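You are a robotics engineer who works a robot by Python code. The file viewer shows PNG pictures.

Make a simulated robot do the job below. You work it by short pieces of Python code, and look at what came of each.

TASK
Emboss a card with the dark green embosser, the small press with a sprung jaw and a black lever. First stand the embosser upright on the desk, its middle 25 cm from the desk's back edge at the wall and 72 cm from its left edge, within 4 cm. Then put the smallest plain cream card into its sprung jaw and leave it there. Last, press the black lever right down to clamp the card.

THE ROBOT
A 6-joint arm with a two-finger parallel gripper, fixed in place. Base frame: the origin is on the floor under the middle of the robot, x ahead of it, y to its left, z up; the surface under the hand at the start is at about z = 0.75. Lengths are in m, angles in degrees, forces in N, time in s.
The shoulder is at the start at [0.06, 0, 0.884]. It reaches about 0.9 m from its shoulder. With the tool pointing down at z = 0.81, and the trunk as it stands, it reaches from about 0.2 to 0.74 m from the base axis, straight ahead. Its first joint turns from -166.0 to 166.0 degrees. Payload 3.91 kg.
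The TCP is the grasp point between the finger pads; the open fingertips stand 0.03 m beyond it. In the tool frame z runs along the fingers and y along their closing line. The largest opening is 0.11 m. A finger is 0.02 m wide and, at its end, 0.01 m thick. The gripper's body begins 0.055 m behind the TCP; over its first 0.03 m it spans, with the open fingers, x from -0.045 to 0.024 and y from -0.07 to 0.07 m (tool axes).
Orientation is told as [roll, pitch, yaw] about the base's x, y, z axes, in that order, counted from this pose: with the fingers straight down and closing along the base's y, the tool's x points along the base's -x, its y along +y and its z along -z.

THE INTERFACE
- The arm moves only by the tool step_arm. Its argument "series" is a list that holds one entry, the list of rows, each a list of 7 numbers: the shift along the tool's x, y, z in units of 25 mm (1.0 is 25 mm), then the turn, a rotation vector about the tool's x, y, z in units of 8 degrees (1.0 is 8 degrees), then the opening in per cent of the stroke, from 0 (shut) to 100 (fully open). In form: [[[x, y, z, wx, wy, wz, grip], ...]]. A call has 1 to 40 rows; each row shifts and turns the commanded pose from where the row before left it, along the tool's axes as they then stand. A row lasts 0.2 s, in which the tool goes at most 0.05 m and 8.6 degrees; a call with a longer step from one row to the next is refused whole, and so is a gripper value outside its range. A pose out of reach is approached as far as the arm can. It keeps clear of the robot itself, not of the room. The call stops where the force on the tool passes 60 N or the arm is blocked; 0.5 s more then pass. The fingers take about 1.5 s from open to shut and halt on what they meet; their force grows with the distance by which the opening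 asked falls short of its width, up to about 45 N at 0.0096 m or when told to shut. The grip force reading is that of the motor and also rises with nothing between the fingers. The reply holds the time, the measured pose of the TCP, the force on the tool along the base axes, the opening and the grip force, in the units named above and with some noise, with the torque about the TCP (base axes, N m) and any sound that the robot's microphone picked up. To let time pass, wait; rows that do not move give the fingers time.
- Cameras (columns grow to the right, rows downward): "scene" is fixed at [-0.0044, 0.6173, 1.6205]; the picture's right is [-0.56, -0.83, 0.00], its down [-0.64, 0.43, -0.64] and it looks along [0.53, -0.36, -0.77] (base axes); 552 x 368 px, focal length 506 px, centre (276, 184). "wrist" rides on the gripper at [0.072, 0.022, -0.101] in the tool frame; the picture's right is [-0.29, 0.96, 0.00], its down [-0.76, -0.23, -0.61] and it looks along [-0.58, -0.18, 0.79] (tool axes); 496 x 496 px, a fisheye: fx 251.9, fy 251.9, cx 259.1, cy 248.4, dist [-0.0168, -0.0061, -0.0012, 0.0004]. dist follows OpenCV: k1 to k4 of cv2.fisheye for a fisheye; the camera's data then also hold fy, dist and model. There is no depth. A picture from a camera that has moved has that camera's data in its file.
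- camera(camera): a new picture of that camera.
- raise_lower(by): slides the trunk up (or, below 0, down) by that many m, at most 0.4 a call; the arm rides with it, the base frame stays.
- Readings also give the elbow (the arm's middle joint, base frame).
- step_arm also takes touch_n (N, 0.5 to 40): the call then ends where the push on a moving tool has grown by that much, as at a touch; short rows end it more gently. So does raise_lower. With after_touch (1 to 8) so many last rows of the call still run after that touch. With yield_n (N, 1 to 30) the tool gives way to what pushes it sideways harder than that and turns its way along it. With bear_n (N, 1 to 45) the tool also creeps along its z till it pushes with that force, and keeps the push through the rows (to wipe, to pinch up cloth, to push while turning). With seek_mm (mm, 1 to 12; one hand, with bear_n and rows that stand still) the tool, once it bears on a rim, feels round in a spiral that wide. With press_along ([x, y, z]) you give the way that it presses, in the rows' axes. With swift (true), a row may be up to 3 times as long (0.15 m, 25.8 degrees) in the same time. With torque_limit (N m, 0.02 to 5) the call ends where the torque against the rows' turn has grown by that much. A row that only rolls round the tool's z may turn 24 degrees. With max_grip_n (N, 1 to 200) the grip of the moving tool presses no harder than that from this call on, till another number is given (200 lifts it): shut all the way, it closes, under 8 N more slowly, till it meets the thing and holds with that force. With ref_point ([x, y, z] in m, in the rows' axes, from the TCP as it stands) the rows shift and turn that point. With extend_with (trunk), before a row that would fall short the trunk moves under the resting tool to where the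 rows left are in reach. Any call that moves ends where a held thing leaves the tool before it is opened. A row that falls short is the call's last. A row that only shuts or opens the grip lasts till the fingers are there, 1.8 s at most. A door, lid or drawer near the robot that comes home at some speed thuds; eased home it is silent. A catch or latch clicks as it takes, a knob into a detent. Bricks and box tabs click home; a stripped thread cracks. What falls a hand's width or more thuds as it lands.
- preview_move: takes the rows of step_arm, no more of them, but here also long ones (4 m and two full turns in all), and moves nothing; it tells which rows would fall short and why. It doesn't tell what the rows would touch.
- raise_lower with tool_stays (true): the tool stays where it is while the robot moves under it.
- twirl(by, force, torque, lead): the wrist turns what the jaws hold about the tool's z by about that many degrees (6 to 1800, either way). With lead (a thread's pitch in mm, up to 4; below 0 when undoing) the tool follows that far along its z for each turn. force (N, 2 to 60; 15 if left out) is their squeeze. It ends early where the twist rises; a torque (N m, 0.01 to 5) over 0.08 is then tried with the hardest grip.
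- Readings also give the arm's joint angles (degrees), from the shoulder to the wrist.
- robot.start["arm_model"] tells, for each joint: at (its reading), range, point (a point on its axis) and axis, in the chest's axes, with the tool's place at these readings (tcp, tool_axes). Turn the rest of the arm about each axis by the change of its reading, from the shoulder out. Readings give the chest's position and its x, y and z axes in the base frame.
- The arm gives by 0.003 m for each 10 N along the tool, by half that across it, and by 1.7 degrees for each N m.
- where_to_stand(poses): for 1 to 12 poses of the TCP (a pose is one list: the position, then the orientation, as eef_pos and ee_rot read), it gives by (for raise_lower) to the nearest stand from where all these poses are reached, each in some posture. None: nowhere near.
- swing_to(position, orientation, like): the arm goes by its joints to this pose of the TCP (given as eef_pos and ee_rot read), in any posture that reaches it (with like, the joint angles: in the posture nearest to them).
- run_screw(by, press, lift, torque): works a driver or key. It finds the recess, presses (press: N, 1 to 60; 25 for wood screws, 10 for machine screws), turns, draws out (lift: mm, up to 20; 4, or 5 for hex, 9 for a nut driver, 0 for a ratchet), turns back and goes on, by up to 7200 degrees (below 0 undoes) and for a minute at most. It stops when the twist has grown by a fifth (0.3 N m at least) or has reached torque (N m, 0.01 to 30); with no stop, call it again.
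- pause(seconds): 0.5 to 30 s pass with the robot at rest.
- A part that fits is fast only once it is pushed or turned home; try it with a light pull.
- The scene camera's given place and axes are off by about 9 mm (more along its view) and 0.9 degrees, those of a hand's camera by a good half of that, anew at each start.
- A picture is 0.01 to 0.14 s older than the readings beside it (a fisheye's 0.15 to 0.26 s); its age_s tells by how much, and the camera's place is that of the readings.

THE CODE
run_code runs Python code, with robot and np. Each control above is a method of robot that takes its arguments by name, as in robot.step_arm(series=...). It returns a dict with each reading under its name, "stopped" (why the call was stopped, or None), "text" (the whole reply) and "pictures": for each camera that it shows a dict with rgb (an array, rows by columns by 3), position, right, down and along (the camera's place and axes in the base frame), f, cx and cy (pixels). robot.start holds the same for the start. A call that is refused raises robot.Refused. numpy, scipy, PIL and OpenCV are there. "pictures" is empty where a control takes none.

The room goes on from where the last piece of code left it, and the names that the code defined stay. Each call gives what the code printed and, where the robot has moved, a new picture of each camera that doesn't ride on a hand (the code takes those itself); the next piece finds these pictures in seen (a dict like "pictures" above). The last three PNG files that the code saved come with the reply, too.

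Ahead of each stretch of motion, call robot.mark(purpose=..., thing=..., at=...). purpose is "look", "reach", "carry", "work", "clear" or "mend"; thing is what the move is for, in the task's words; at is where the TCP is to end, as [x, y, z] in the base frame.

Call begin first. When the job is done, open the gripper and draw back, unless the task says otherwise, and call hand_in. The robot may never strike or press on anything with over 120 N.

Request:
begin()

```text
The code runs in /workdir/runs/start0.
time: 0.0
eef_pos: [0.4702, -0.023, 1.0807]
ee_rot: [0.0, 0.0, -0.1]
contact_force: [-0.1, -0.8, -0.3]
wrist_torque: [0.0, 0.02, 0.0]
gripper_width: 0.1101
grip_force: 0.0
joint angles: [3.1, 16.7, 0.0, 60.5, 0.0, 102.8, -3.1]
elbow: [0.1349, -0.0046, 1.2411]
trunk travel left (down, up): [-0.324, 0.266]
chest position: [-0.0005, -0.0001, 0.8832]
chest axes: [[1.0, -0.0002, -0.0005], [0.0002, 1.0, -0.0004], [0.0005, 0.0004, 1.0]]
at 0 s; pictures: scene
```

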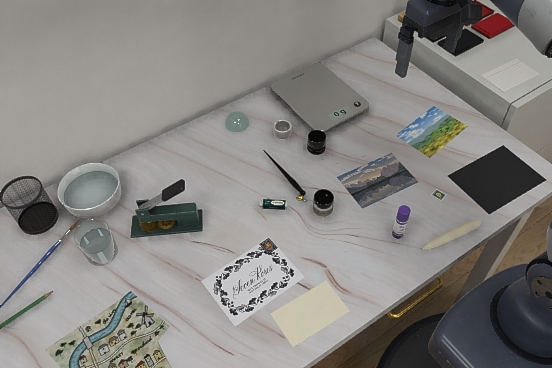

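```python
import cv2, json
from PIL import Image
print({k:(v if k!='pictures' else None) for k,v in robot.start.items()})
s=robot.camera(camera='scene'); w=robot.camera(camera='wrist')
print(s['text']); print(w['text'])
S=s['pictures']['scene']; W=w['pictures']['wrist']
print({k:v for k,v in S.items() if k!='rgb'}); print({k:v for k,v in W.items() if k!='rgb'})
Image.fromarray(S['rgb']).resize((1656,1104),Image.LANCZOS).save('s.png')
Image.fromarray(W['rgb']).resize((992,992),Image.LANCZOS).save('w.png')
```

```text
{'stopped': None, 'text': 'time: 0.0\neef_pos: [0.4702, -0.023, 1.0807]\nee_rot: [0.0, 0.0, -0.1]\ncontact_force: [-0.1, -0.8, -0.3]\nwrist_torque: [0.0, 0.02, 0.0]\ngripper_width: 0.1101\ngrip_force: 0.0\njoint angles: [3.1, 16.7, 0.0, 60.5, 0.0, 102.8, -3.1]\nelbow: [0.1349, -0.0046, 1.2411]\ntrunk travel left (down, up): [-0.324, 0.266]\nchest position: [-0.0005, -0.0001, 0.8832]\nchest axes: [[1.0, -0.0002, -0.0005], [0.0002, 1.0, -0.0004], [0.0005, 0.0004, 1.0]]', 'time': 0.0, 'eef_pos': [0.4702, -0.023, 1.0807], 'ee_rot': [0.0, 0.0, -0.1], 'contact_force': [-0.1, -0.8, -0.3], 'wrist_torque': [0.0, 0.02, 0.0], 'gripper_width': 0.1101, 'grip_force': 0.0, 'joint angles': [3.1, 16.7, 0.0, 60.5, 0.0, 102.8, -3.1], 'elbow': [0.1349, -0.0046, 1.2411], 'trunk travel left (down, up)': [-0.324, 0.266], 'chest position': [-0.0005, -0.0001, 0.8832], 'chest axes': [[1.0, -0.0002, -0.0005], [0.0002, 1.0, -0.0004], [0.0005, 0.0004, 1.0]], 'pictures': None, 'arm_model': {'at': [3.09, 16.65, 0.0, 60.51, -0.01, 102.83, -3.05], 'range': [[-164.0, 164.0], [-84.0, 118.0], [0.0, 0.0], [2.0, 152.0], [-164.0, 164.0], [-115.0, 115.0], [-172.0, 172.0]], 'point': [[0.0596, -0.0003, -0.1654], [0.0595, -0.0004, 0.0002], [0.0907, -0.0021, 0.1048], [0.1348, -0.0046, 0.3576], [0.2462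, -0.0106, 0.3522], [0.4686, -0.0226, 0.4031], [0.4686, -0.0226, 0.3331]], 'axis': [[0.0005, 0.0004, -1.0], [0.0539, 0.9985, 0.0004], [0.0, 0.0, 0.0], [0.0539, 0.9985, 0.0004], [0.9735, -0.0527, 0.2226], [0.0539, 0.9985, 0.0003], [0.0006, 0.0003, -1.0]], 'slides': [False, False, False, False, False, False, False], 'tcp': [0.4687, -0.0226, 0.1981], 'tool_axes': [[-1.0, 0.0007, -0.0006], [0.0007, 1.0, 0.0003], [0.0006, 0.0003, -1.0]]}}
taken
taken
{'position': array([-0.0044,  0.6173,  1.6205]), 'right': array([-0.562 , -0.8272,  0.    ]), 'down': array([-0.6368,  0.4326, -0.6382]), 'along': array([ 0.5279, -0.3586, -0.7699]), 'f': 505.5, 'cx': 276.0, 'cy': 184.0, 'age_s': 0.09}
{'position': array([ 3.9940e-01, -1.0000e-04,  1.1813e+00]), 'right': array([0.2914, 0.9566, 0.0015]), 'down': array([ 0.7596, -0.2324,  0.6075]), 'along': array([ 0.5815, -0.1759, -0.7943]), 'f': 251.9, 'cx': 259.1, 'cy': 248.4, 'fy': 251.9, 'dist': array([-0.0168, -0.0061, -0.0012,  0.0004]), 'model': 'fisheye', 'age_s': 0.219}
at 0 s; pictures: s.png, w.png
```

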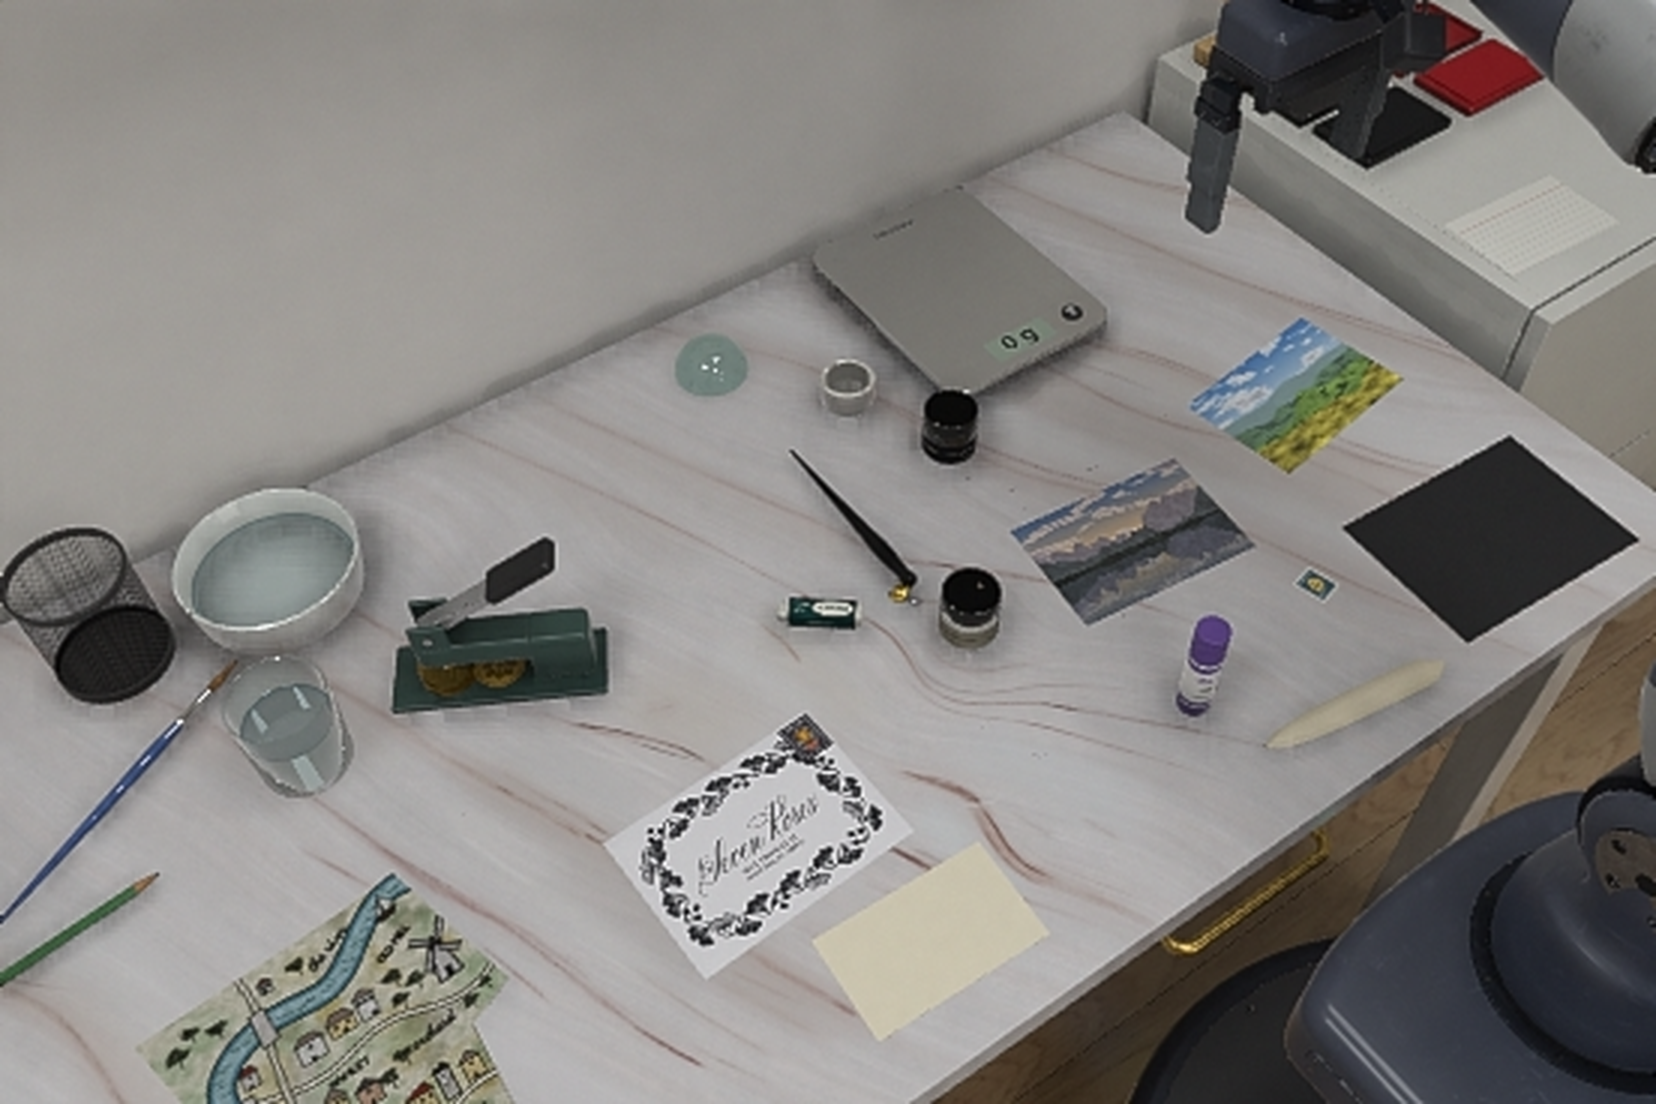

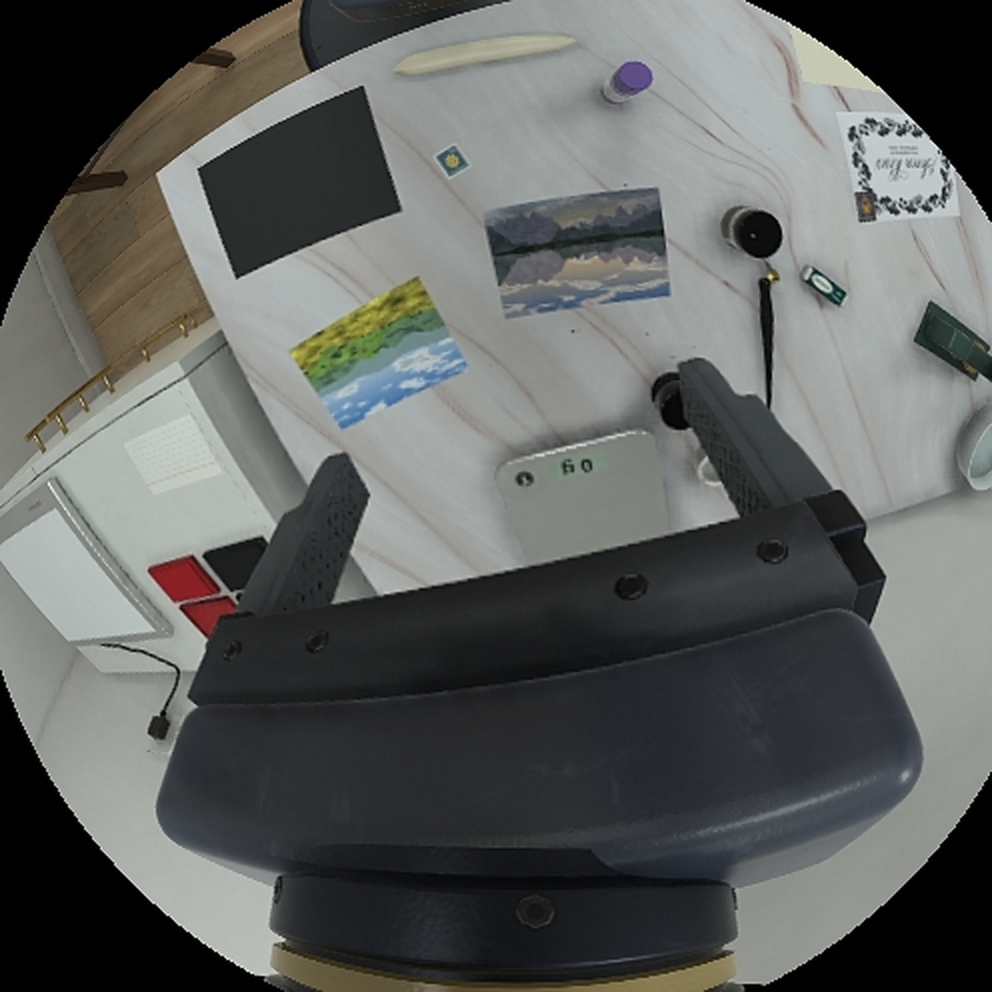

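```python
from scipy.spatial.transform import Rotation as Rot
def grab(cam,n=6):
    ps=[robot.camera(camera=cam)['pictures'][cam] for _ in range(n)]
    P=dict(ps[-1]); P['rgb']=np.mean([p['rgb'].astype(np.float32) for p in ps],0)
    for k in ['position','right','down','along']: P[k]=np.mean([np.array(p[k]) for p in ps],0)
    return P
def camR(P): return np.array([P['right'],P['down'],P['along']],float)
def proj(P,X):
    X=np.asarray(X,float); c=(X-np.array(P['position']))@camR(P).T
    if P.get('model')=='fisheye':
        r=np.hypot(c[...,0],c[...,1]); th=np.arctan2(r,c[...,2]); k=P['dist']
        td=th*(1+k[0]*th**2+k[1]*th**4+k[2]*th**6+k[3]*th**8)
        s=td/np.maximum(r,1e-9)
        return np.stack([P['cx']+P['f']*c[...,0]*s,P['cy']+P['fy']*c[...,1]*s],-1)
    return np.stack([P['cx']+P['f']*c[...,0]/c[...,2],P['cy']+P['f']*c[...,1]/c[...,2]],-1)
def ray(P,uv):
    x=(uv[0]-P['cx'])/P['f']; y=(uv[1]-P['cy'])/P.get('fy',P['f'])
    if P.get('model')=='fisheye':
        td=np.hypot(x,y); th=td; k=P['dist']
        for _ in range(30): th=td/(1+k[0]*th**2+k[1]*th**4+k[2]*th**6+k[3]*th**8)
        c=np.array([x/td*np.sin(th),y/td*np.sin(th),np.cos(th)])
    else: c=np.array([x,y,1.])
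    d=c@camR(P); return d/np.linalg.norm(d)
def bp(P,uv,z=0.75):
    d=ray(P,uv); o=np.array(P['position']); return o+d*(z-o[2])/d[2]
def ortho(P,xr,yr,z=0.75,res=0.001,name=None,grid=0.05):
    xs=np.arange(xr[1],xr[0],-res); ys=np.arange(yr[1],yr[0],-res)
    X,Y=np.meshgrid(xs,ys,indexing='ij')
    uv=proj(P,np.stack([X,Y,np.full_like(X,z)],-1)).astype(np.float32)
    im=cv2.remap(np.asarray(P['rgb'],np.float32),uv[...,0],uv[...,1],cv2.INTER_CUBIC)
    im=np.clip(im,0,255).astype(np.uint8).copy()
    if grid:
        ov=im.copy()
        for x in np.arange(np.ceil(xr[0]/grid)*grid,xr[1],grid):
            r=int(round((xr[1]-x)/res)); cv2.line(ov,(0,r),(im.shape[1],r),(255,255,0),1); 
        for y in np.arange(np.ceil(yr[0]/grid)*grid,yr[1],grid):
            c=int(round((yr[1]-y)/res)); cv2.line(ov,(c,0),(c,im.shape[0]),(255,255,0),1)
        im=cv2.addWeighted(ov,0.3,im,0.7,0)
        for x in np.arange(np.ceil(xr[0]/grid)*grid,xr[1],grid):
            r=int(round((xr[1]-x)/res)); cv2.putText(im,'%.2f'%x,(2,r),0,0.4,(255,0,0),1)
        for y in np.arange(np.ceil(yr[0]/grid)*grid,yr[1],grid):
            c=int(round((yr[1]-y)/res)); cv2.putText(im,'%.2f'%y,(c-14,12),0,0.4,(255,0,0),1)
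    if name: Image.fromarray(im).save(name)
    return im
def crop(P,box,sc,name,gain=1.0,gamma=1.0):
    im=np.asarray(P['rgb'],np.float32)[box[1]:box[3],box[0]:box[2]]
    im=255*(np.clip(im*gain,0,255)/255)**gamma
    im=cv2.resize(im,None,fx=sc,fy=sc,interpolation=cv2.INTER_CUBIC)
    im=np.clip(im,0,255).astype(np.uint8)
    if name: Image.fromarray(im).save(name)
    return im
S0=grab('scene',10); W0=grab('wrist',6)
ortho(S0,(0.1,1.0),(-0.5,1.0),name='o.png')
crop(S0,(115,165,225,250),12,'c.png',gamma=0.6)
ortho(W0,(0.1,1.0),(-0.5,1.0),name='ow.png')
```

```text
at 0 s; pictures: o.png, c.png, ow.png
```

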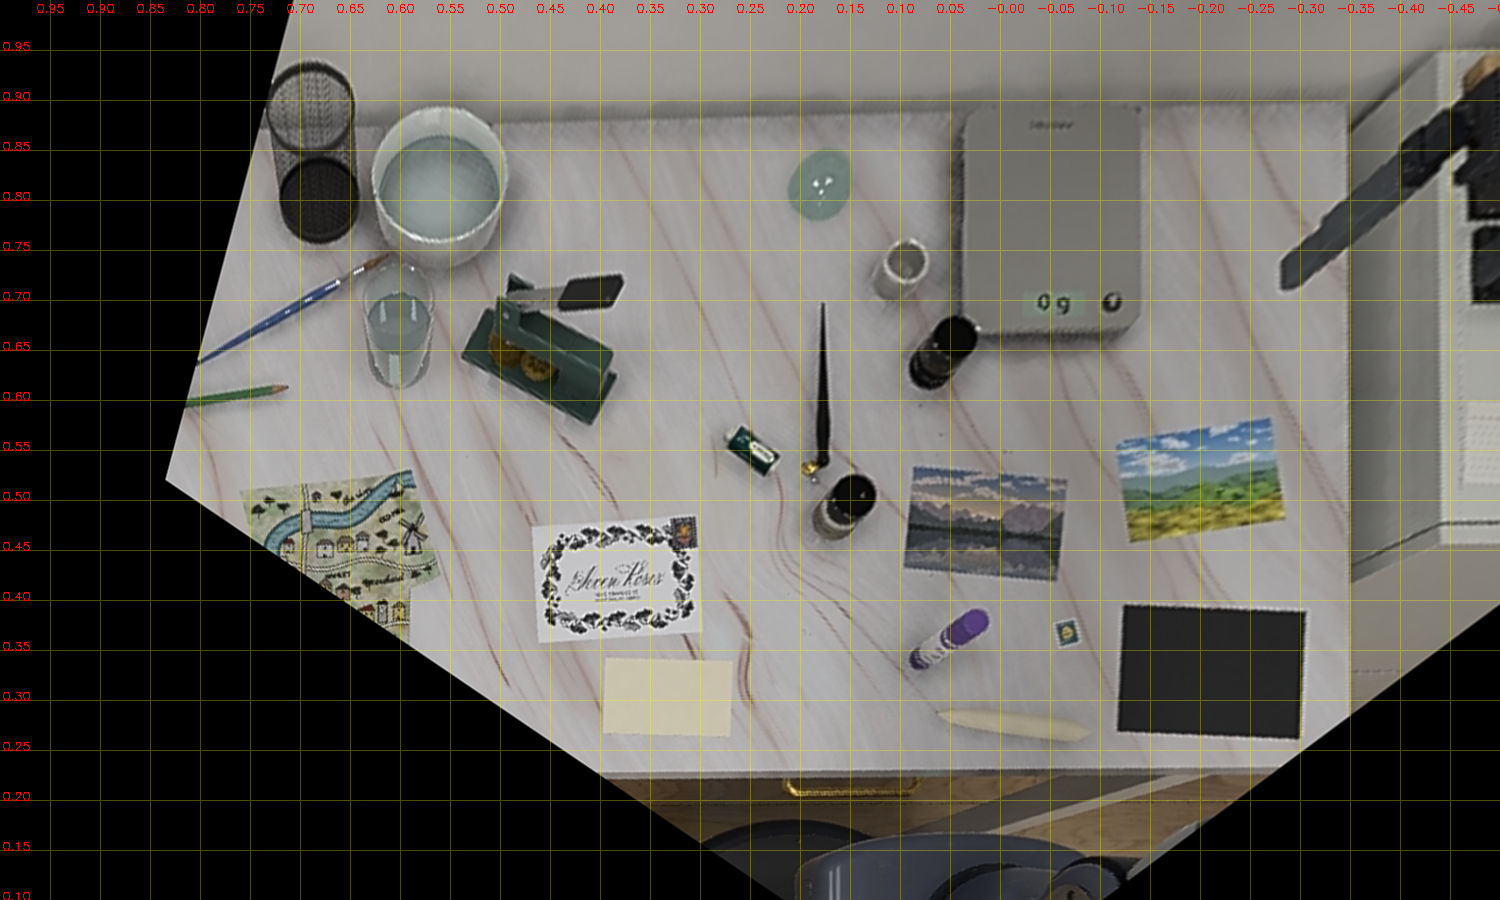

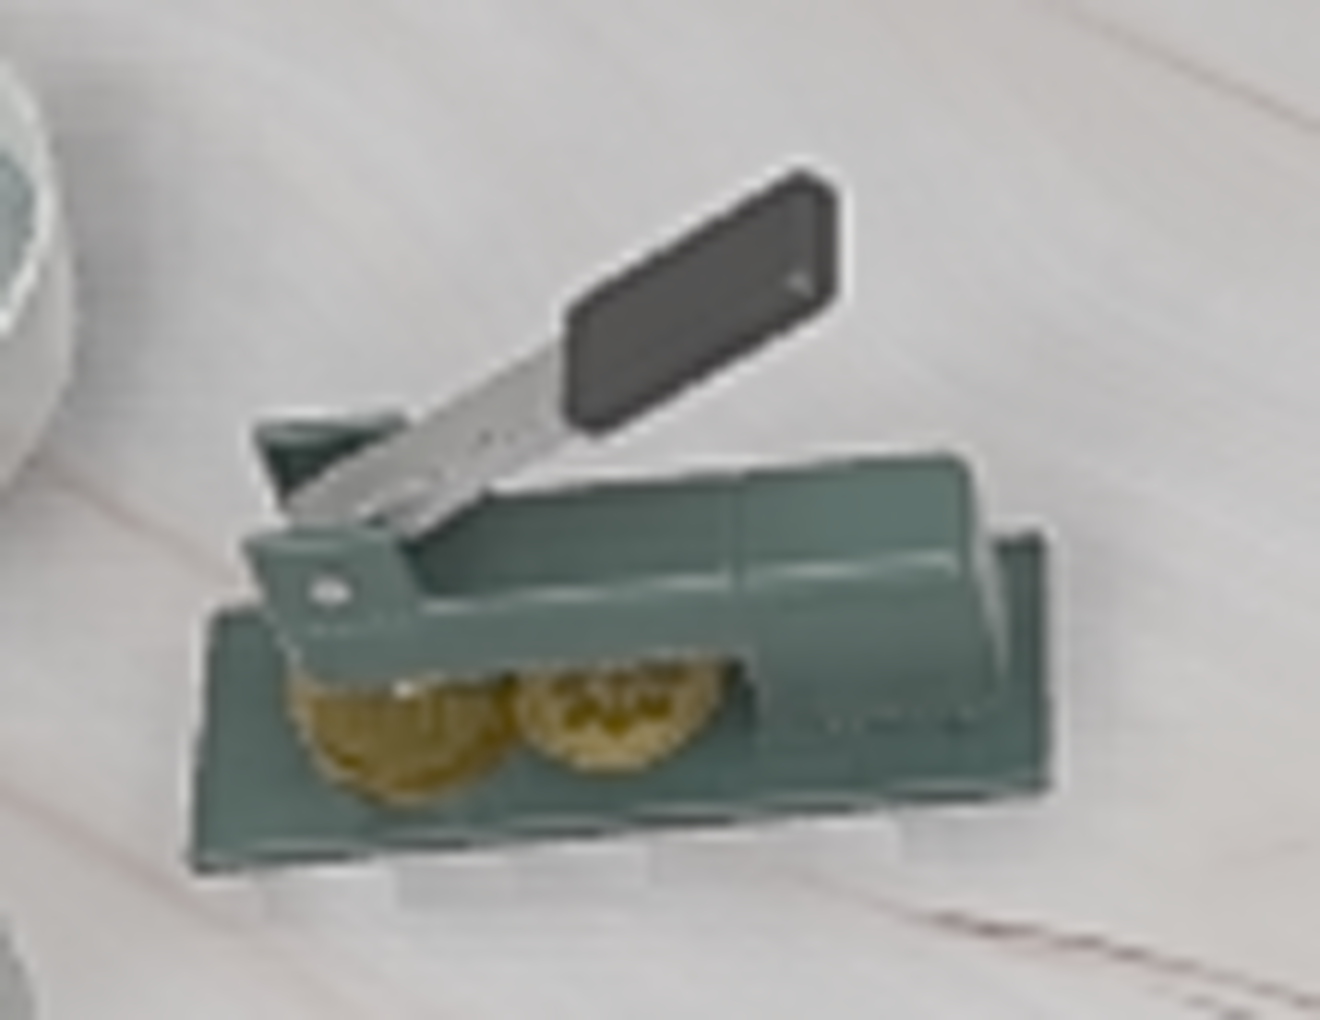

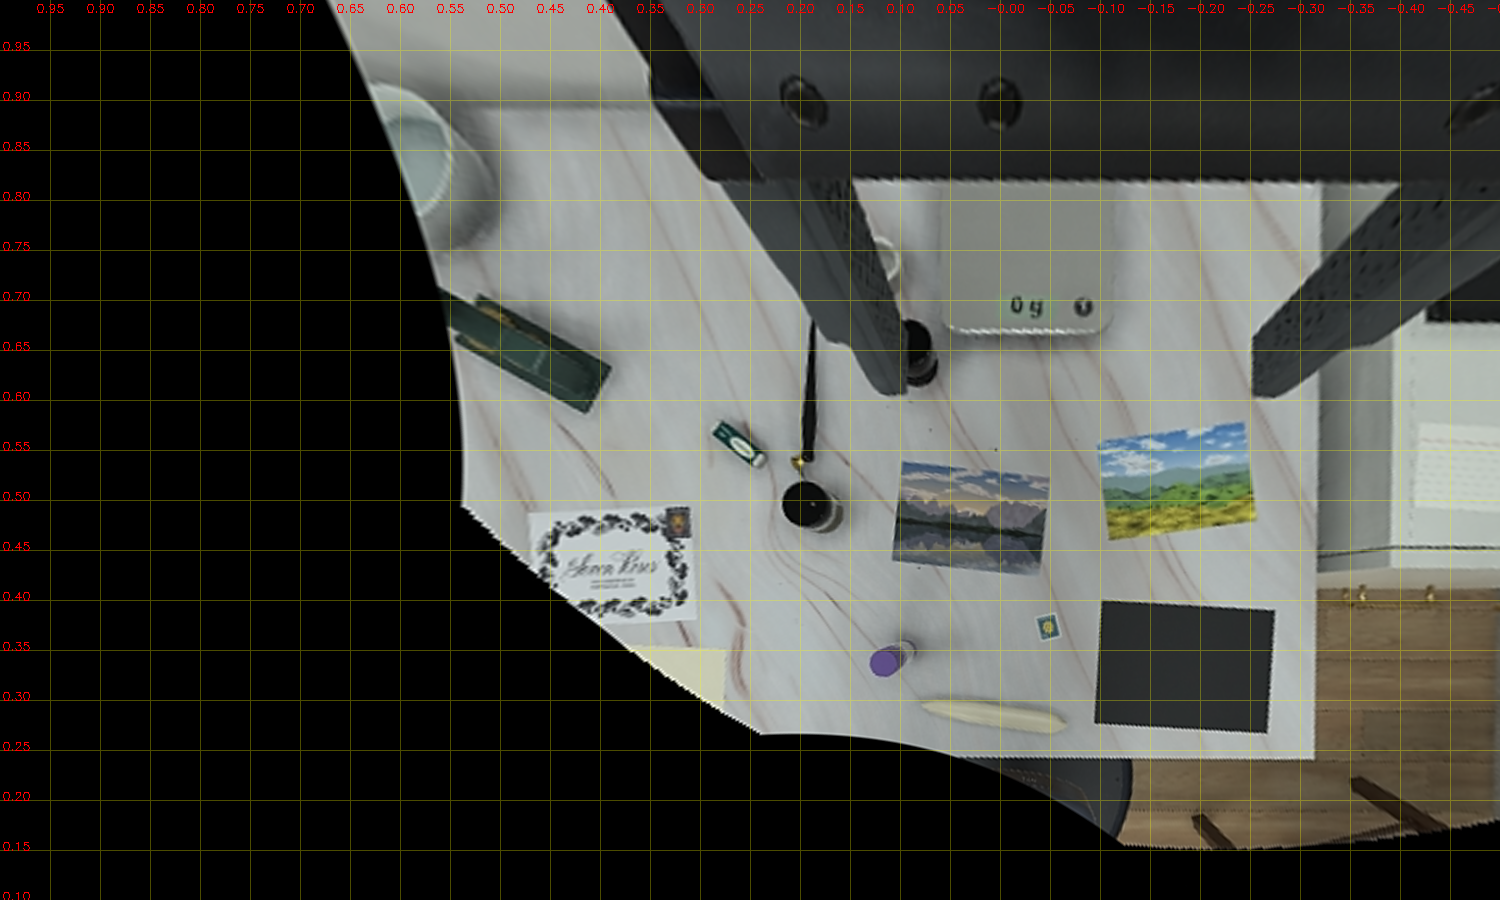

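```python
R0=np.diag([-1.,1,-1])
def RM(rpy): return Rot.from_euler('xyz',rpy,degrees=True).as_matrix()@R0
def RPY(R): return Rot.from_matrix(R@R0.T).as_euler('xyz',degrees=True)
st=dict(robot.start); grip=100.
def cur(): return np.array(st['eef_pos'],float),RM(st['ee_rot'])
def rows_from(poses,p=None,R=None):
    if p is None: p,R=cur()
    rows=[]
    for (q,Q,g) in poses:
        d=R.T@(np.array(q)-p)/0.025; w=Rot.from_matrix(R.T@Q).as_rotvec(degrees=True)/8
        rows.append([float(v) for v in list(d)+list(w)+[g]]); p,R=np.array(q),Q
    return rows
def seg(p,R,q,Q,g0,g1,step=0.03,astep=6.,n=None,ease=True):
    p=np.array(p,float);q=np.array(q,float)
    rv=Rot.from_matrix(R.T@Q).as_rotvec()
    if n is None: n=int(max(1,np.ceil(max(np.linalg.norm(q-p)/step,np.degrees(np.linalg.norm(rv))/astep))))
    out=[]
    for i in range(1,n+1):
        t=i/n
        if ease: t=0.4*t+0.6*(3*t*t-2*t**3)
        out.append((p+(q-p)*t,R@Rot.from_rotvec(rv*t).as_matrix(),g0+(g1-g0)*t))
    return out
def show(r):
    print({k:r.get(k) for k in ['stopped','time','eef_pos','ee_rot','contact_force','wrist_torque','gripper_width','grip_force','joint angles']})
    ex=[l for l in r['text'].split('\n') if l.split(':')[0] not in ['time','eef_pos','ee_rot','contact_force','wrist_torque','gripper_width','grip_force','joint angles','elbow','trunk travel left (down, up)','chest position','chest axes']]
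    if ex: print(ex)
def run(rows,**kw):
    global st,grip
    r=robot.step_arm(series=[rows],**kw); st=r; grip=rows[-1][6]; show(r); return r
def plan(q,rpy,g=None,**kw):
    p,R=cur(); return rows_from(seg(p,R,q,RM(rpy),grip,grip if g is None else g,**kw))
AM=robot.start['arm_model']
pt=np.array(AM['point']); print(np.linalg.norm(pt[3]-pt[1]),np.linalg.norm(pt[5]-pt[3]))
for nm,uv in dict(fl=(192,872),bl=(1050,792),br=(1045,535),fr=(215,610)).items():
    print(nm,bp(S0,(115+(uv[0]+.5)/12-.5,165+(uv[1]+.5)/12-.5),0.753))
rows=plan([0.53,0.33,1.04],[0,-20,62])
print(len(rows),robot.preview_move(series=[rows])['text'])
```

```text
0.36527043406221643 0.3373672924277041
fl [0.64081563 0.53953568 0.753     ]
bl [0.57294356 0.4102865  0.753     ]
br [0.62211551 0.38420742 0.753     ]
fr [0.68997711 0.51350347 0.753     ]
13 every row is in reach
at 0 s; pictures: scene
```

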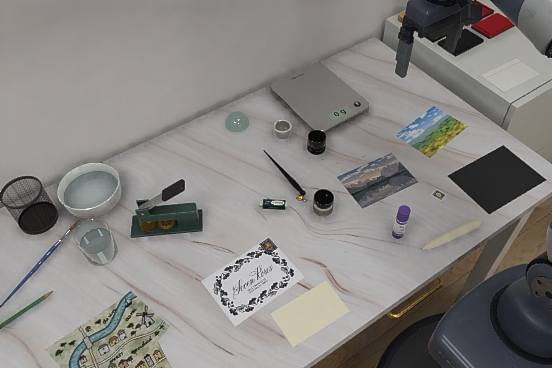

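```python
p,R=cur()
camT=R.T@(W0['position']-p); camA=camR(W0)@R
print(camT,camA)
mask=np.zeros((496,496),np.uint8); cv2.circle(mask,(259,248),272,255,-1)
poly=np.array([(340,452),(372,495),(332,603),(740,515),(678,365),(700,356),(760,395),(812,500),(845,488),(888,578),(925,770),(880,850),(740,885),(740,992),(270,992),(270,875),(155,820),(190,690),(215,620),(280,520)])//2
cv2.fillPoly(mask,[poly.astype(np.int32)],0)
def fakecam(q,rpy):
    Q=RM(rpy); P=dict(W0); P['position']=np.array(q)+Q@camT; A=camA@Q.T
    P['right'],P['down'],P['along']=A; P['rgb']=np.dstack([mask]*3); return P
base=ortho(S0,(0.1,1.0),(-0.2,1.3),res=0.002,grid=0.1)
ims=[]
for q,rpy in [([0.53,0.33,1.04],[0,-20,62]),([0.55,0.33,1.0],[0,-20,62]),([0.50,0.33,1.04],[0,-25,75]),([0.56,0.36,1.04],[0,-30,62])]:
    m=ortho(fakecam(q,rpy),(0.1,1.0),(-0.2,1.3),res=0.002,grid=0.1)
    ims.append(cv2.addWeighted(base,0.6,m,0.4,0))
Image.fromarray(np.vstack([np.hstack(ims[:2]),np.hstack(ims[2:])])).save('v.png')
```

```text
[ 0.07083986  0.0227764  -0.1006    ] [[-0.28972998  0.95710713 -0.0015    ]
 [-0.76000446 -0.23107389 -0.6075    ]
 [-0.58180612 -0.17488482  0.7943    ]]
at 0 s; pictures: v.png
```

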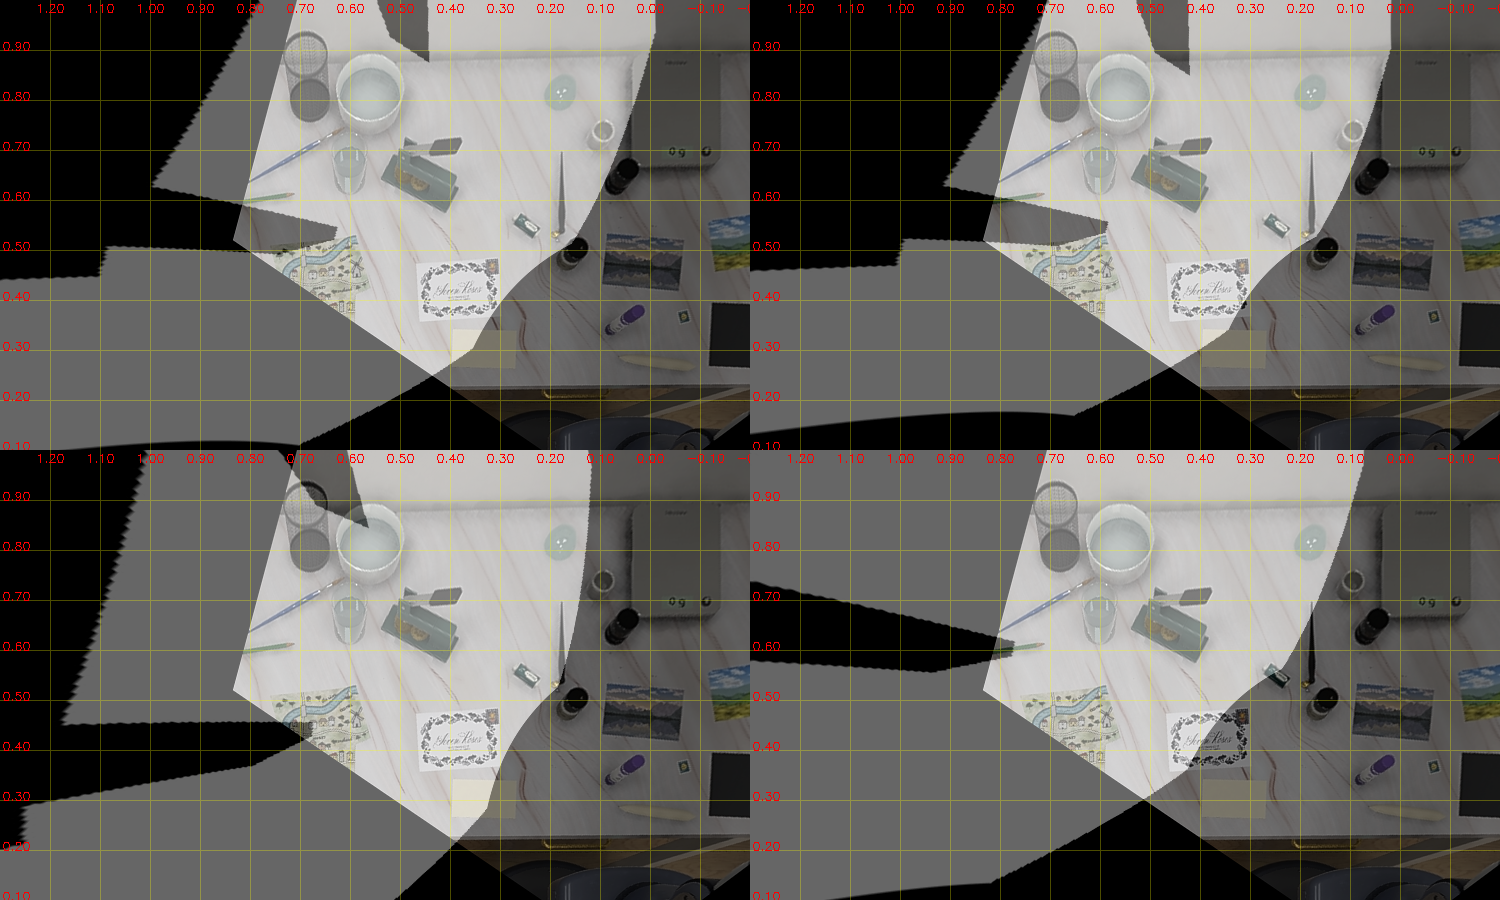

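```python
robot.mark(purpose='reach',thing='dark green embosser',at=[0.55,0.35,1.03])
run(plan([0.55,0.35,1.03],[0,-25,62]))
W1=grab('wrist',6); S1=grab('scene',6); st1=dict(st)
crop(W1,(0,0,496,496),2.5,'w.png')
ortho(W1,(0.1,1.0),(0.0,1.4),name='ow.png')
```

```text
{'stopped': None, 'time': 3.9, 'eef_pos': [0.5477, 0.3497, 1.0302], 'ee_rot': [0.1, -24.8, 62.0], 'contact_force': [-0.4, -0.4, -0.4], 'wrist_torque': [-0.01, 0.01, -0.02], 'gripper_width': 0.1101, 'grip_force': 0.1, 'joint angles': [-31.3, 35.4, 0.0, 46.1, 12.8, 77.1, -31.3]}
["joints allow a turn about the tool's z of: [200.0, -140.0]"]
at 4 s; pictures: scene, w.png, ow.png
```

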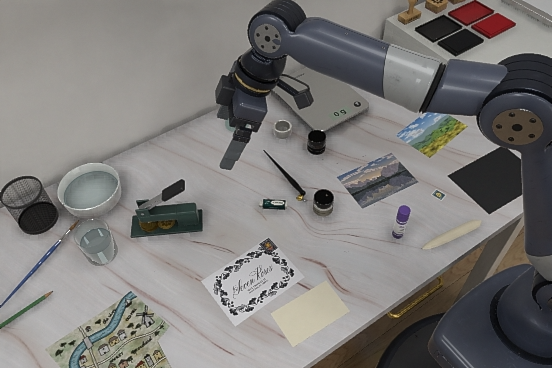

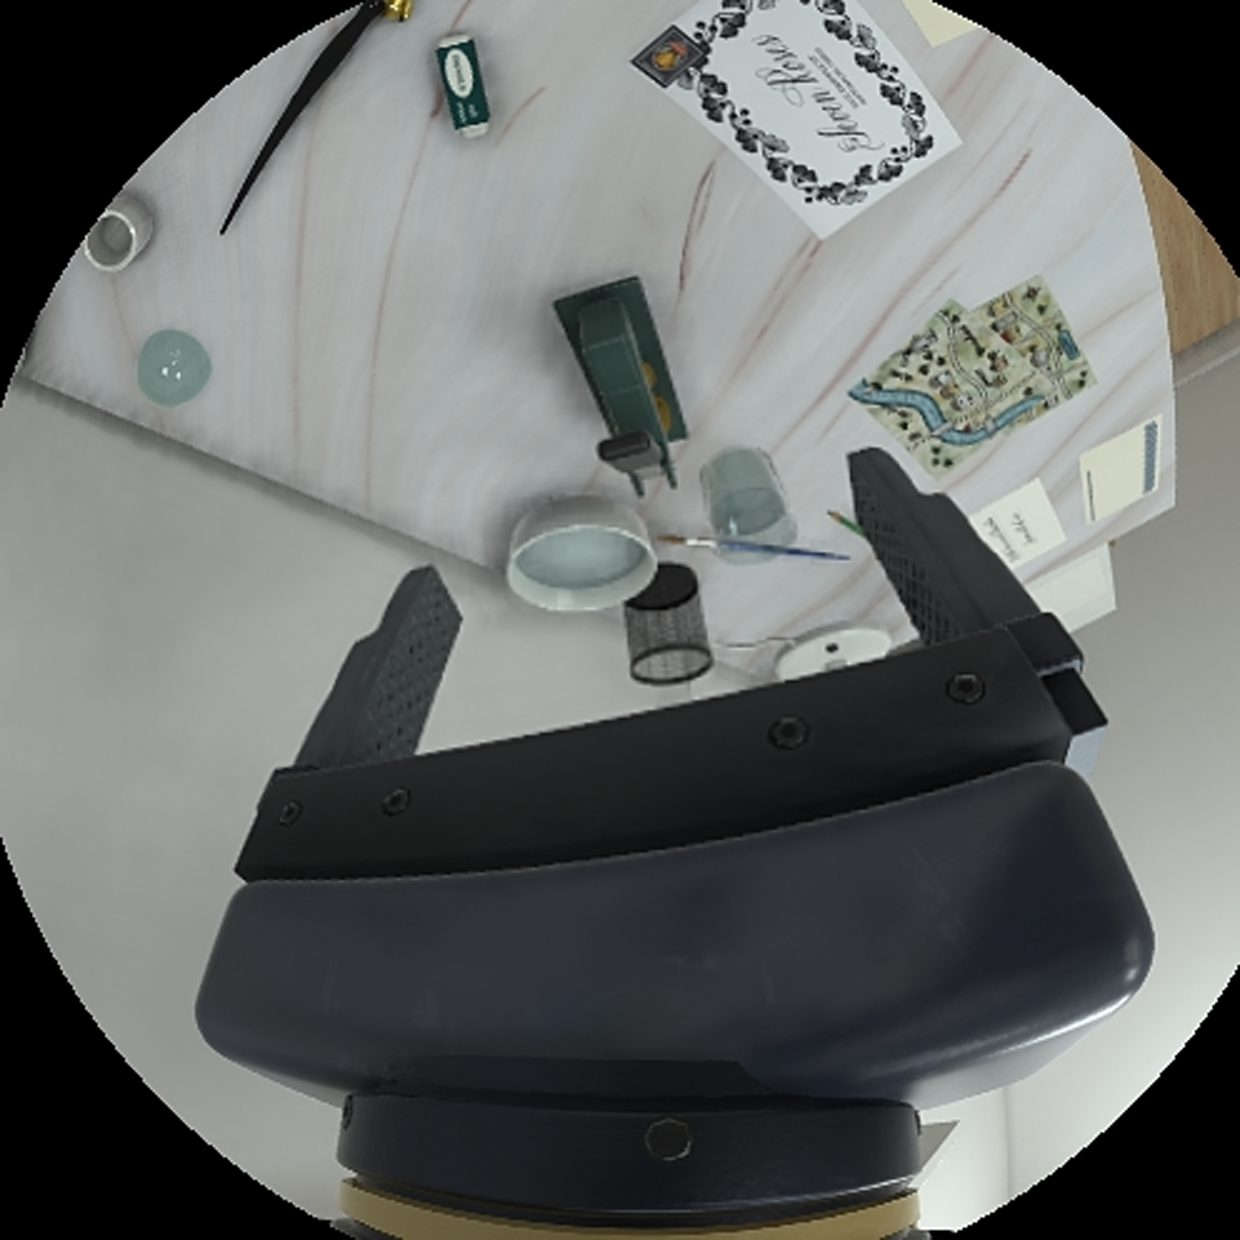

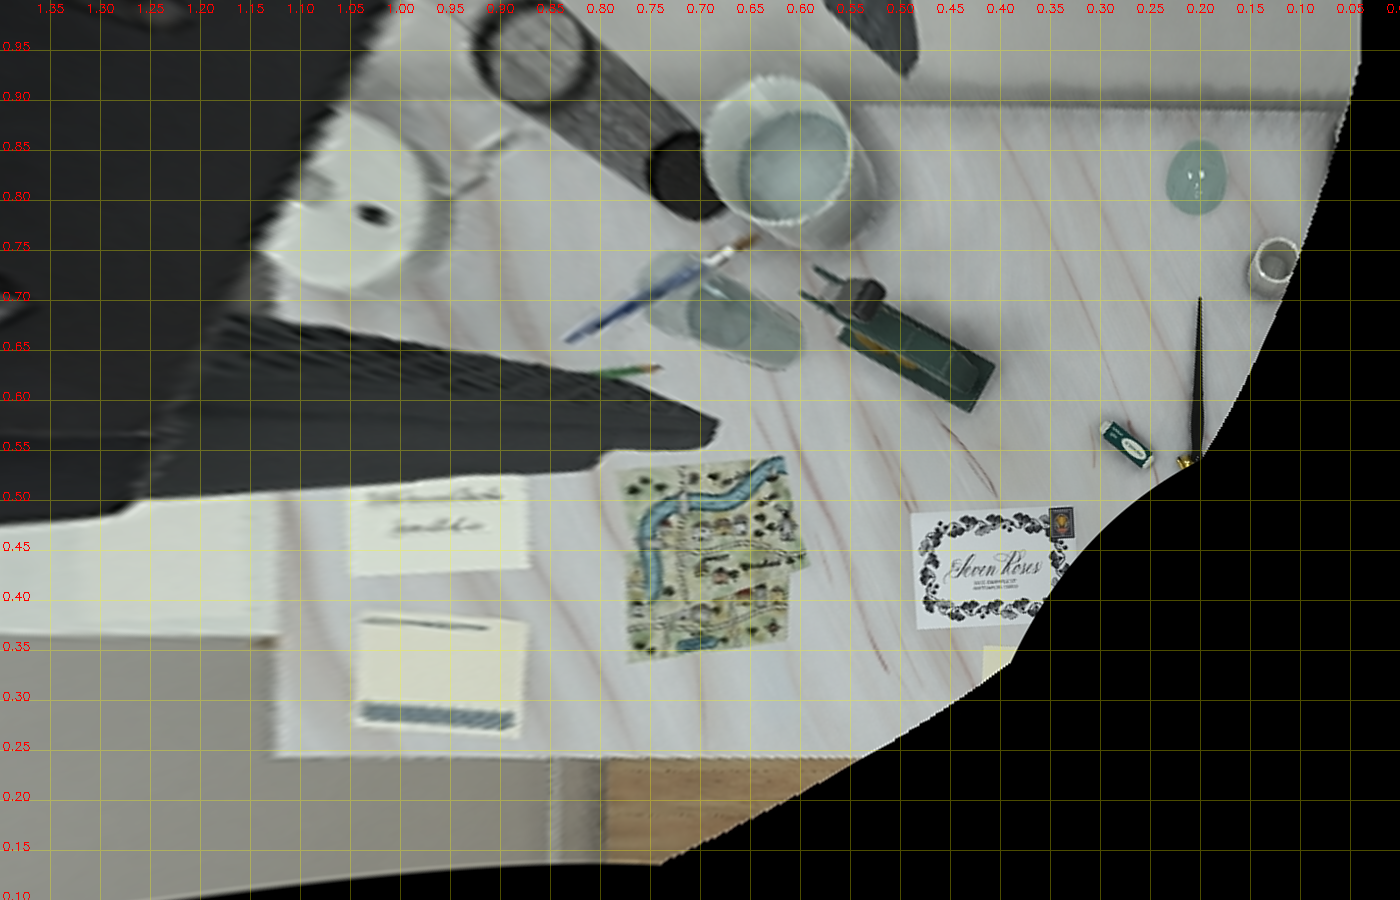

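```python
from scipy.optimize import least_squares
def corr(P,x):
    # x: scene rot3,pos3 ; wrist rot3,pos3 (camera axes); z
    d=x[6:12] if P.get('model')=='fisheye' else x[0:6]
    A=camR(P); U,_,Vt=np.linalg.svd(A); A=U@Vt
    Q=dict(P); Q['position']=np.array(P['position'])+d[3:]@A
    B=Rot.from_rotvec(d[:3]).as_matrix().T@A
    Q['right'],Q['down'],Q['along']=B; return Q
def patch(P,c,h,z,res=0.0005):
    im=ortho(P,(c[0]-h+1e-7,c[0]+h),(c[1]-h+1e-7,c[1]+h),z=z,res=res,grid=0).astype(np.float32)
    im=cv2.GaussianBlur(im,(0,0),2.5); return im-cv2.GaussianBlur(im,(0,0),16)
def vis(P,c,z,h):
    for dx in(-h,0,h):
        for dy in(-h,0,h):
            u,v=proj(P,[c[0]+dx,c[1]+dy,z]); H,Wd=P['rgb'].shape[:2]
            if not(1<u<Wd-2 and 1<v<H-2): return False
            if P.get('model')=='fisheye' and P.get('mask',mask)[int(v),int(u)]==0: return False
    return True
def match(A,B,cs,x,h=0.02,sr=0.035):
    a=corr(A,x);b=corr(B,x);z=x[12];out=[]
    for c in cs:
        if not vis(a,c,z,h*.7): continue
        big=patch(a,c,h+0.02,z); t=big[40:-40,40:-40]; s=patch(b,c,h+sr,z)
        m=cv2.matchTemplate(s,t,cv2.TM_CCOEFF_NORMED); _,mx,_,l=cv2.minMaxLoc(m)
        c2=[c[0]+sr-l[1]*0.0005,c[1]+sr-l[0]*0.0005]
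        if mx>0.7 and vis(b,c2,z,h*.7): out.append((A,B,proj(a,[c[0],c[1],z]),proj(b,c2+[z]),mx))
    return out
x0=np.zeros(13);x0[12]=0.75
cs=[(0.47,0.315),(0.46,0.36),(0.46,0.41),(0.46,0.45),(0.42,0.44),(0.375,0.445),(0.38,0.39),(0.385,0.33),(0.42,0.38),(0.43,0.32),(0.34,0.395),(0.34,0.27),(0.38,0.255),
(0.51,0.60),(0.47,0.59),(0.48,0.65),(0.48,0.70),(0.44,0.65),(0.40,0.61),(0.49,0.73),(0.43,0.58),
(0.525,0.08),(0.44,0.085),(0.43,-0.05),(0.515,-0.06),(0.49,0.02),(0.365,-0.067),(0.39,-0.125),(0.275,-0.12),(0.385,-0.30),(0.27,-0.295),(0.465,-0.135),(0.555,-0.125),(0.575,-0.265),(0.485,-0.275),(0.545,0.425),(0.33,0.50)]
uvS=[proj(S0,[c[0],c[1],0.75]) for c in cs]
M=match(S0,W0,cs,x0)+match(S0,W1,cs,x0)
print(len(M))
sig=np.array([.012]*3+[.008,.008,.014]+[.007]*3+[.004,.004,.006]+[.01])
extra=[]
def resid(x,M):
    r=[];cache={}
    def C(P):
        if id(P) not in cache: cache[id(P)]=corr(P,x)
        return cache[id(P)]
    for A,B,ua,ub,_ in M:
        r+=list((bp(C(A),ua,x[12])-bp(C(B),ub,x[12]))[:2]/0.0008)
    for f in extra: r+=list(f(x))
    return np.array(r+list((x-x0)/sig))
def solve(M):
    o=least_squares(resid,x0,args=(M,),loss='soft_l1',x_scale=sig)
    o=least_squares(resid,o.x,args=(M,),loss='cauchy',f_scale=2,x_scale=sig)
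    print(np.round(o.x,4)); print('sd',np.round(np.sqrt(np.diag(np.linalg.inv(o.jac.T@o.jac))),4)); print(np.round(o.fun,1)); return o.x
np.set_printoptions(suppress=True,linewidth=160,precision=4)
X=solve(M)
ortho(corr(W1,X),(0.1,1.0),(0.0,1.4),z=X[12],name='ow.png')
ortho(corr(S0,X),(0.1,1.0),(-0.5,0.9),z=X[12],name='o.png')
```

```text
42
[-0.0084 -0.0076  0.0209  0.0002 -0.004   0.003   0.0059 -0.0042  0.0004  0.0014 -0.0033 -0.0122  0.7528]
sd [0.0026 0.0045 0.0043 0.0032 0.0046 0.0056 0.0026 0.0039 0.0042 0.0023 0.0039 0.0033 0.0058]
[ 0.3 -0.7  0.3  0.   0.2  0.1  0.6 -0.8 -0.7 31.8  0.3  0.   0.2 -0.3  0.5 -0.6  0.1  0.3 -1.2  0.6  0.2  0.3 -0.1  0.4 -1.1  0.2 -0.   0.2  0.1 -0.3  0.1
  0.2 -0.1 -0.6 -0.  -0.4 -0.5  0.   0.3  0.6  0.3 -0.1  0.3 -0.3 -0.   0.2 -0.4  0.7 -0.2 -0.4 -0.3  0.3 -0.3  0.4  0.6 -0.4  0.4 -0.   0.7 -0.3  0.2  0.1
  0.4 -0.2  1.4 -4.4  1.5 -4.3 -0.7  0.2 -0.7  0.  -0.4  0.5 -0.4  0.7 -1.   0.1  2.2 -4.1 -0.6  0.8 -1.3  0.6 -0.7 -0.6  1.7  0.  -0.5  0.2  0.8 -0.6  0.1
  0.4 -0.8 -2.   0.3]
at 4 s; pictures: ow.png, o.png
```

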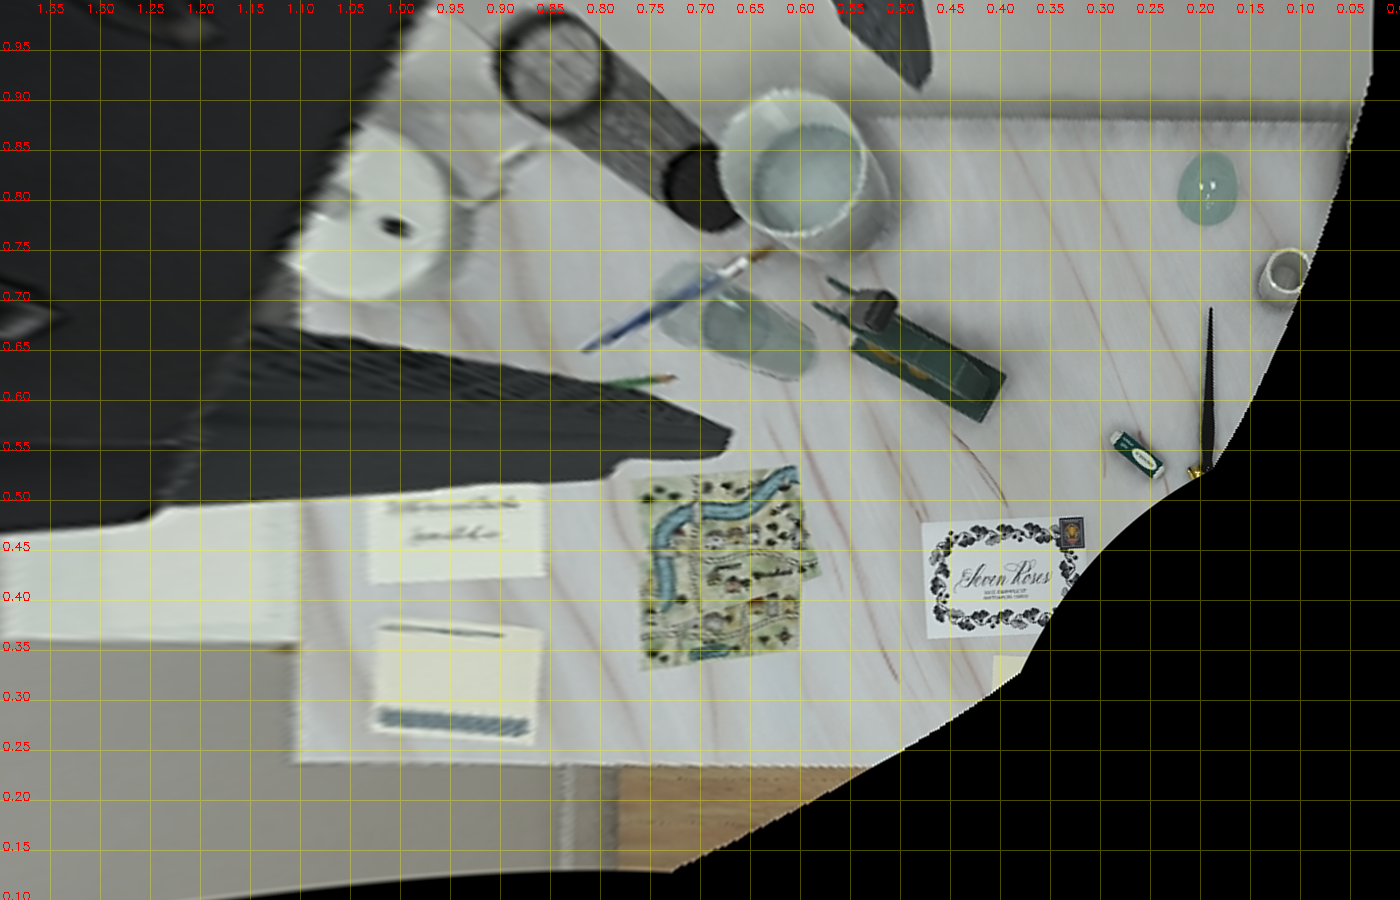

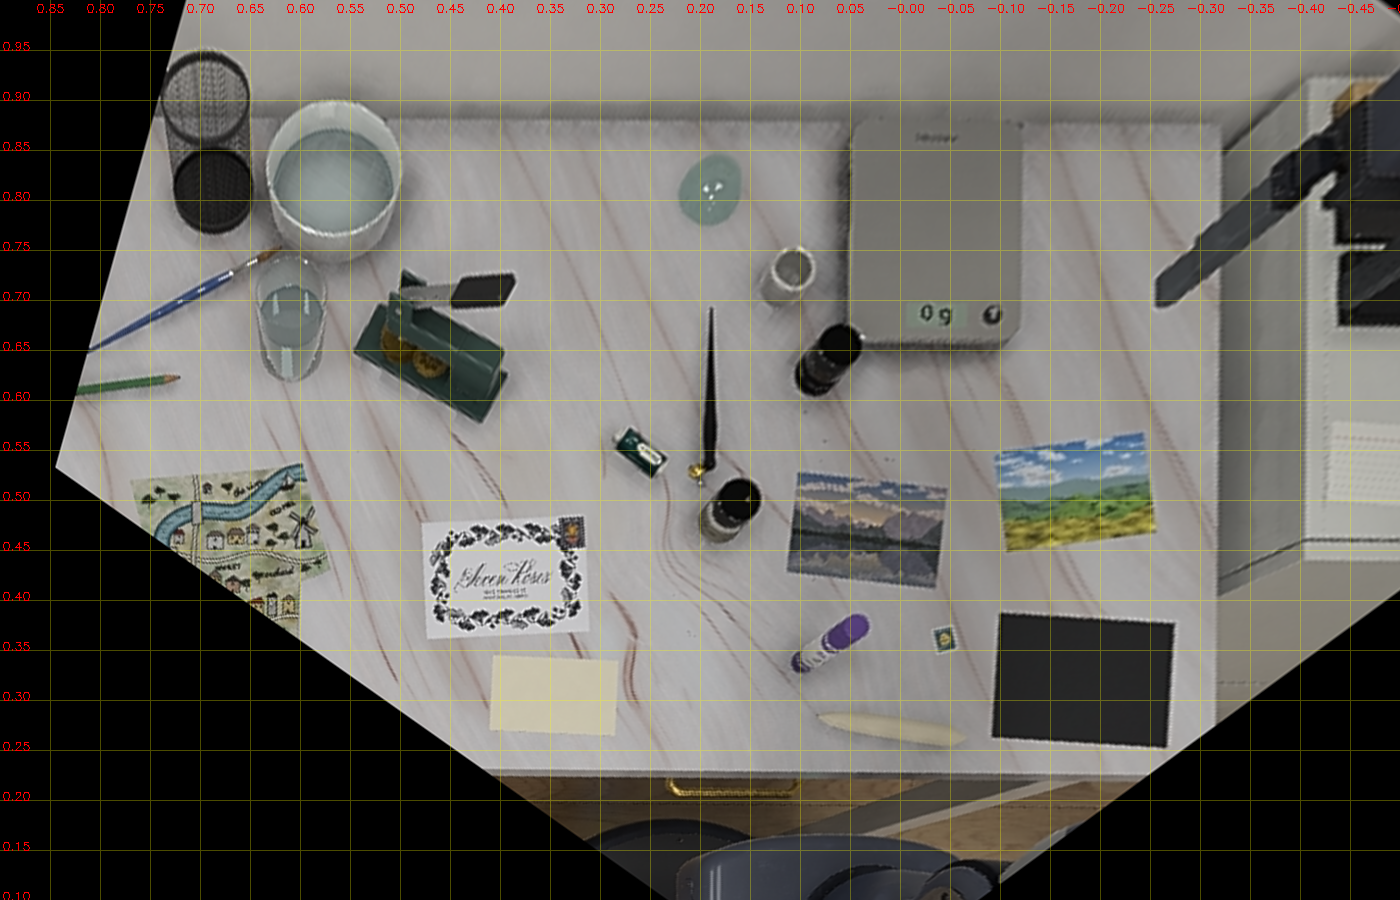

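```python
crop(W1,(205,100,295,210),11,'c1.png',gamma=0.55)
a=crop(W1,(135,215,205,285),10,None,gamma=0.6); b=crop(W1,(325,168,395,238),10,None,gamma=0.6)
a0=crop(W0,(135,215,205,285),10,None,gamma=0.6); b0=crop(W0,(325,168,395,238),10,None,gamma=0.6)
Image.fromarray(np.vstack([np.hstack([a,b]),np.hstack([a0,b0])])).save('c2.png')
a=crop(S1,(200,50,330,180),6,None,gamma=0.6); b=crop(S0,(370,0,500,130),6,None,gamma=0.6)
Image.fromarray(np.hstack([a,b])).save('c3.png')
```

```text
at 4 s; pictures: c1.png, c2.png, c3.png
```

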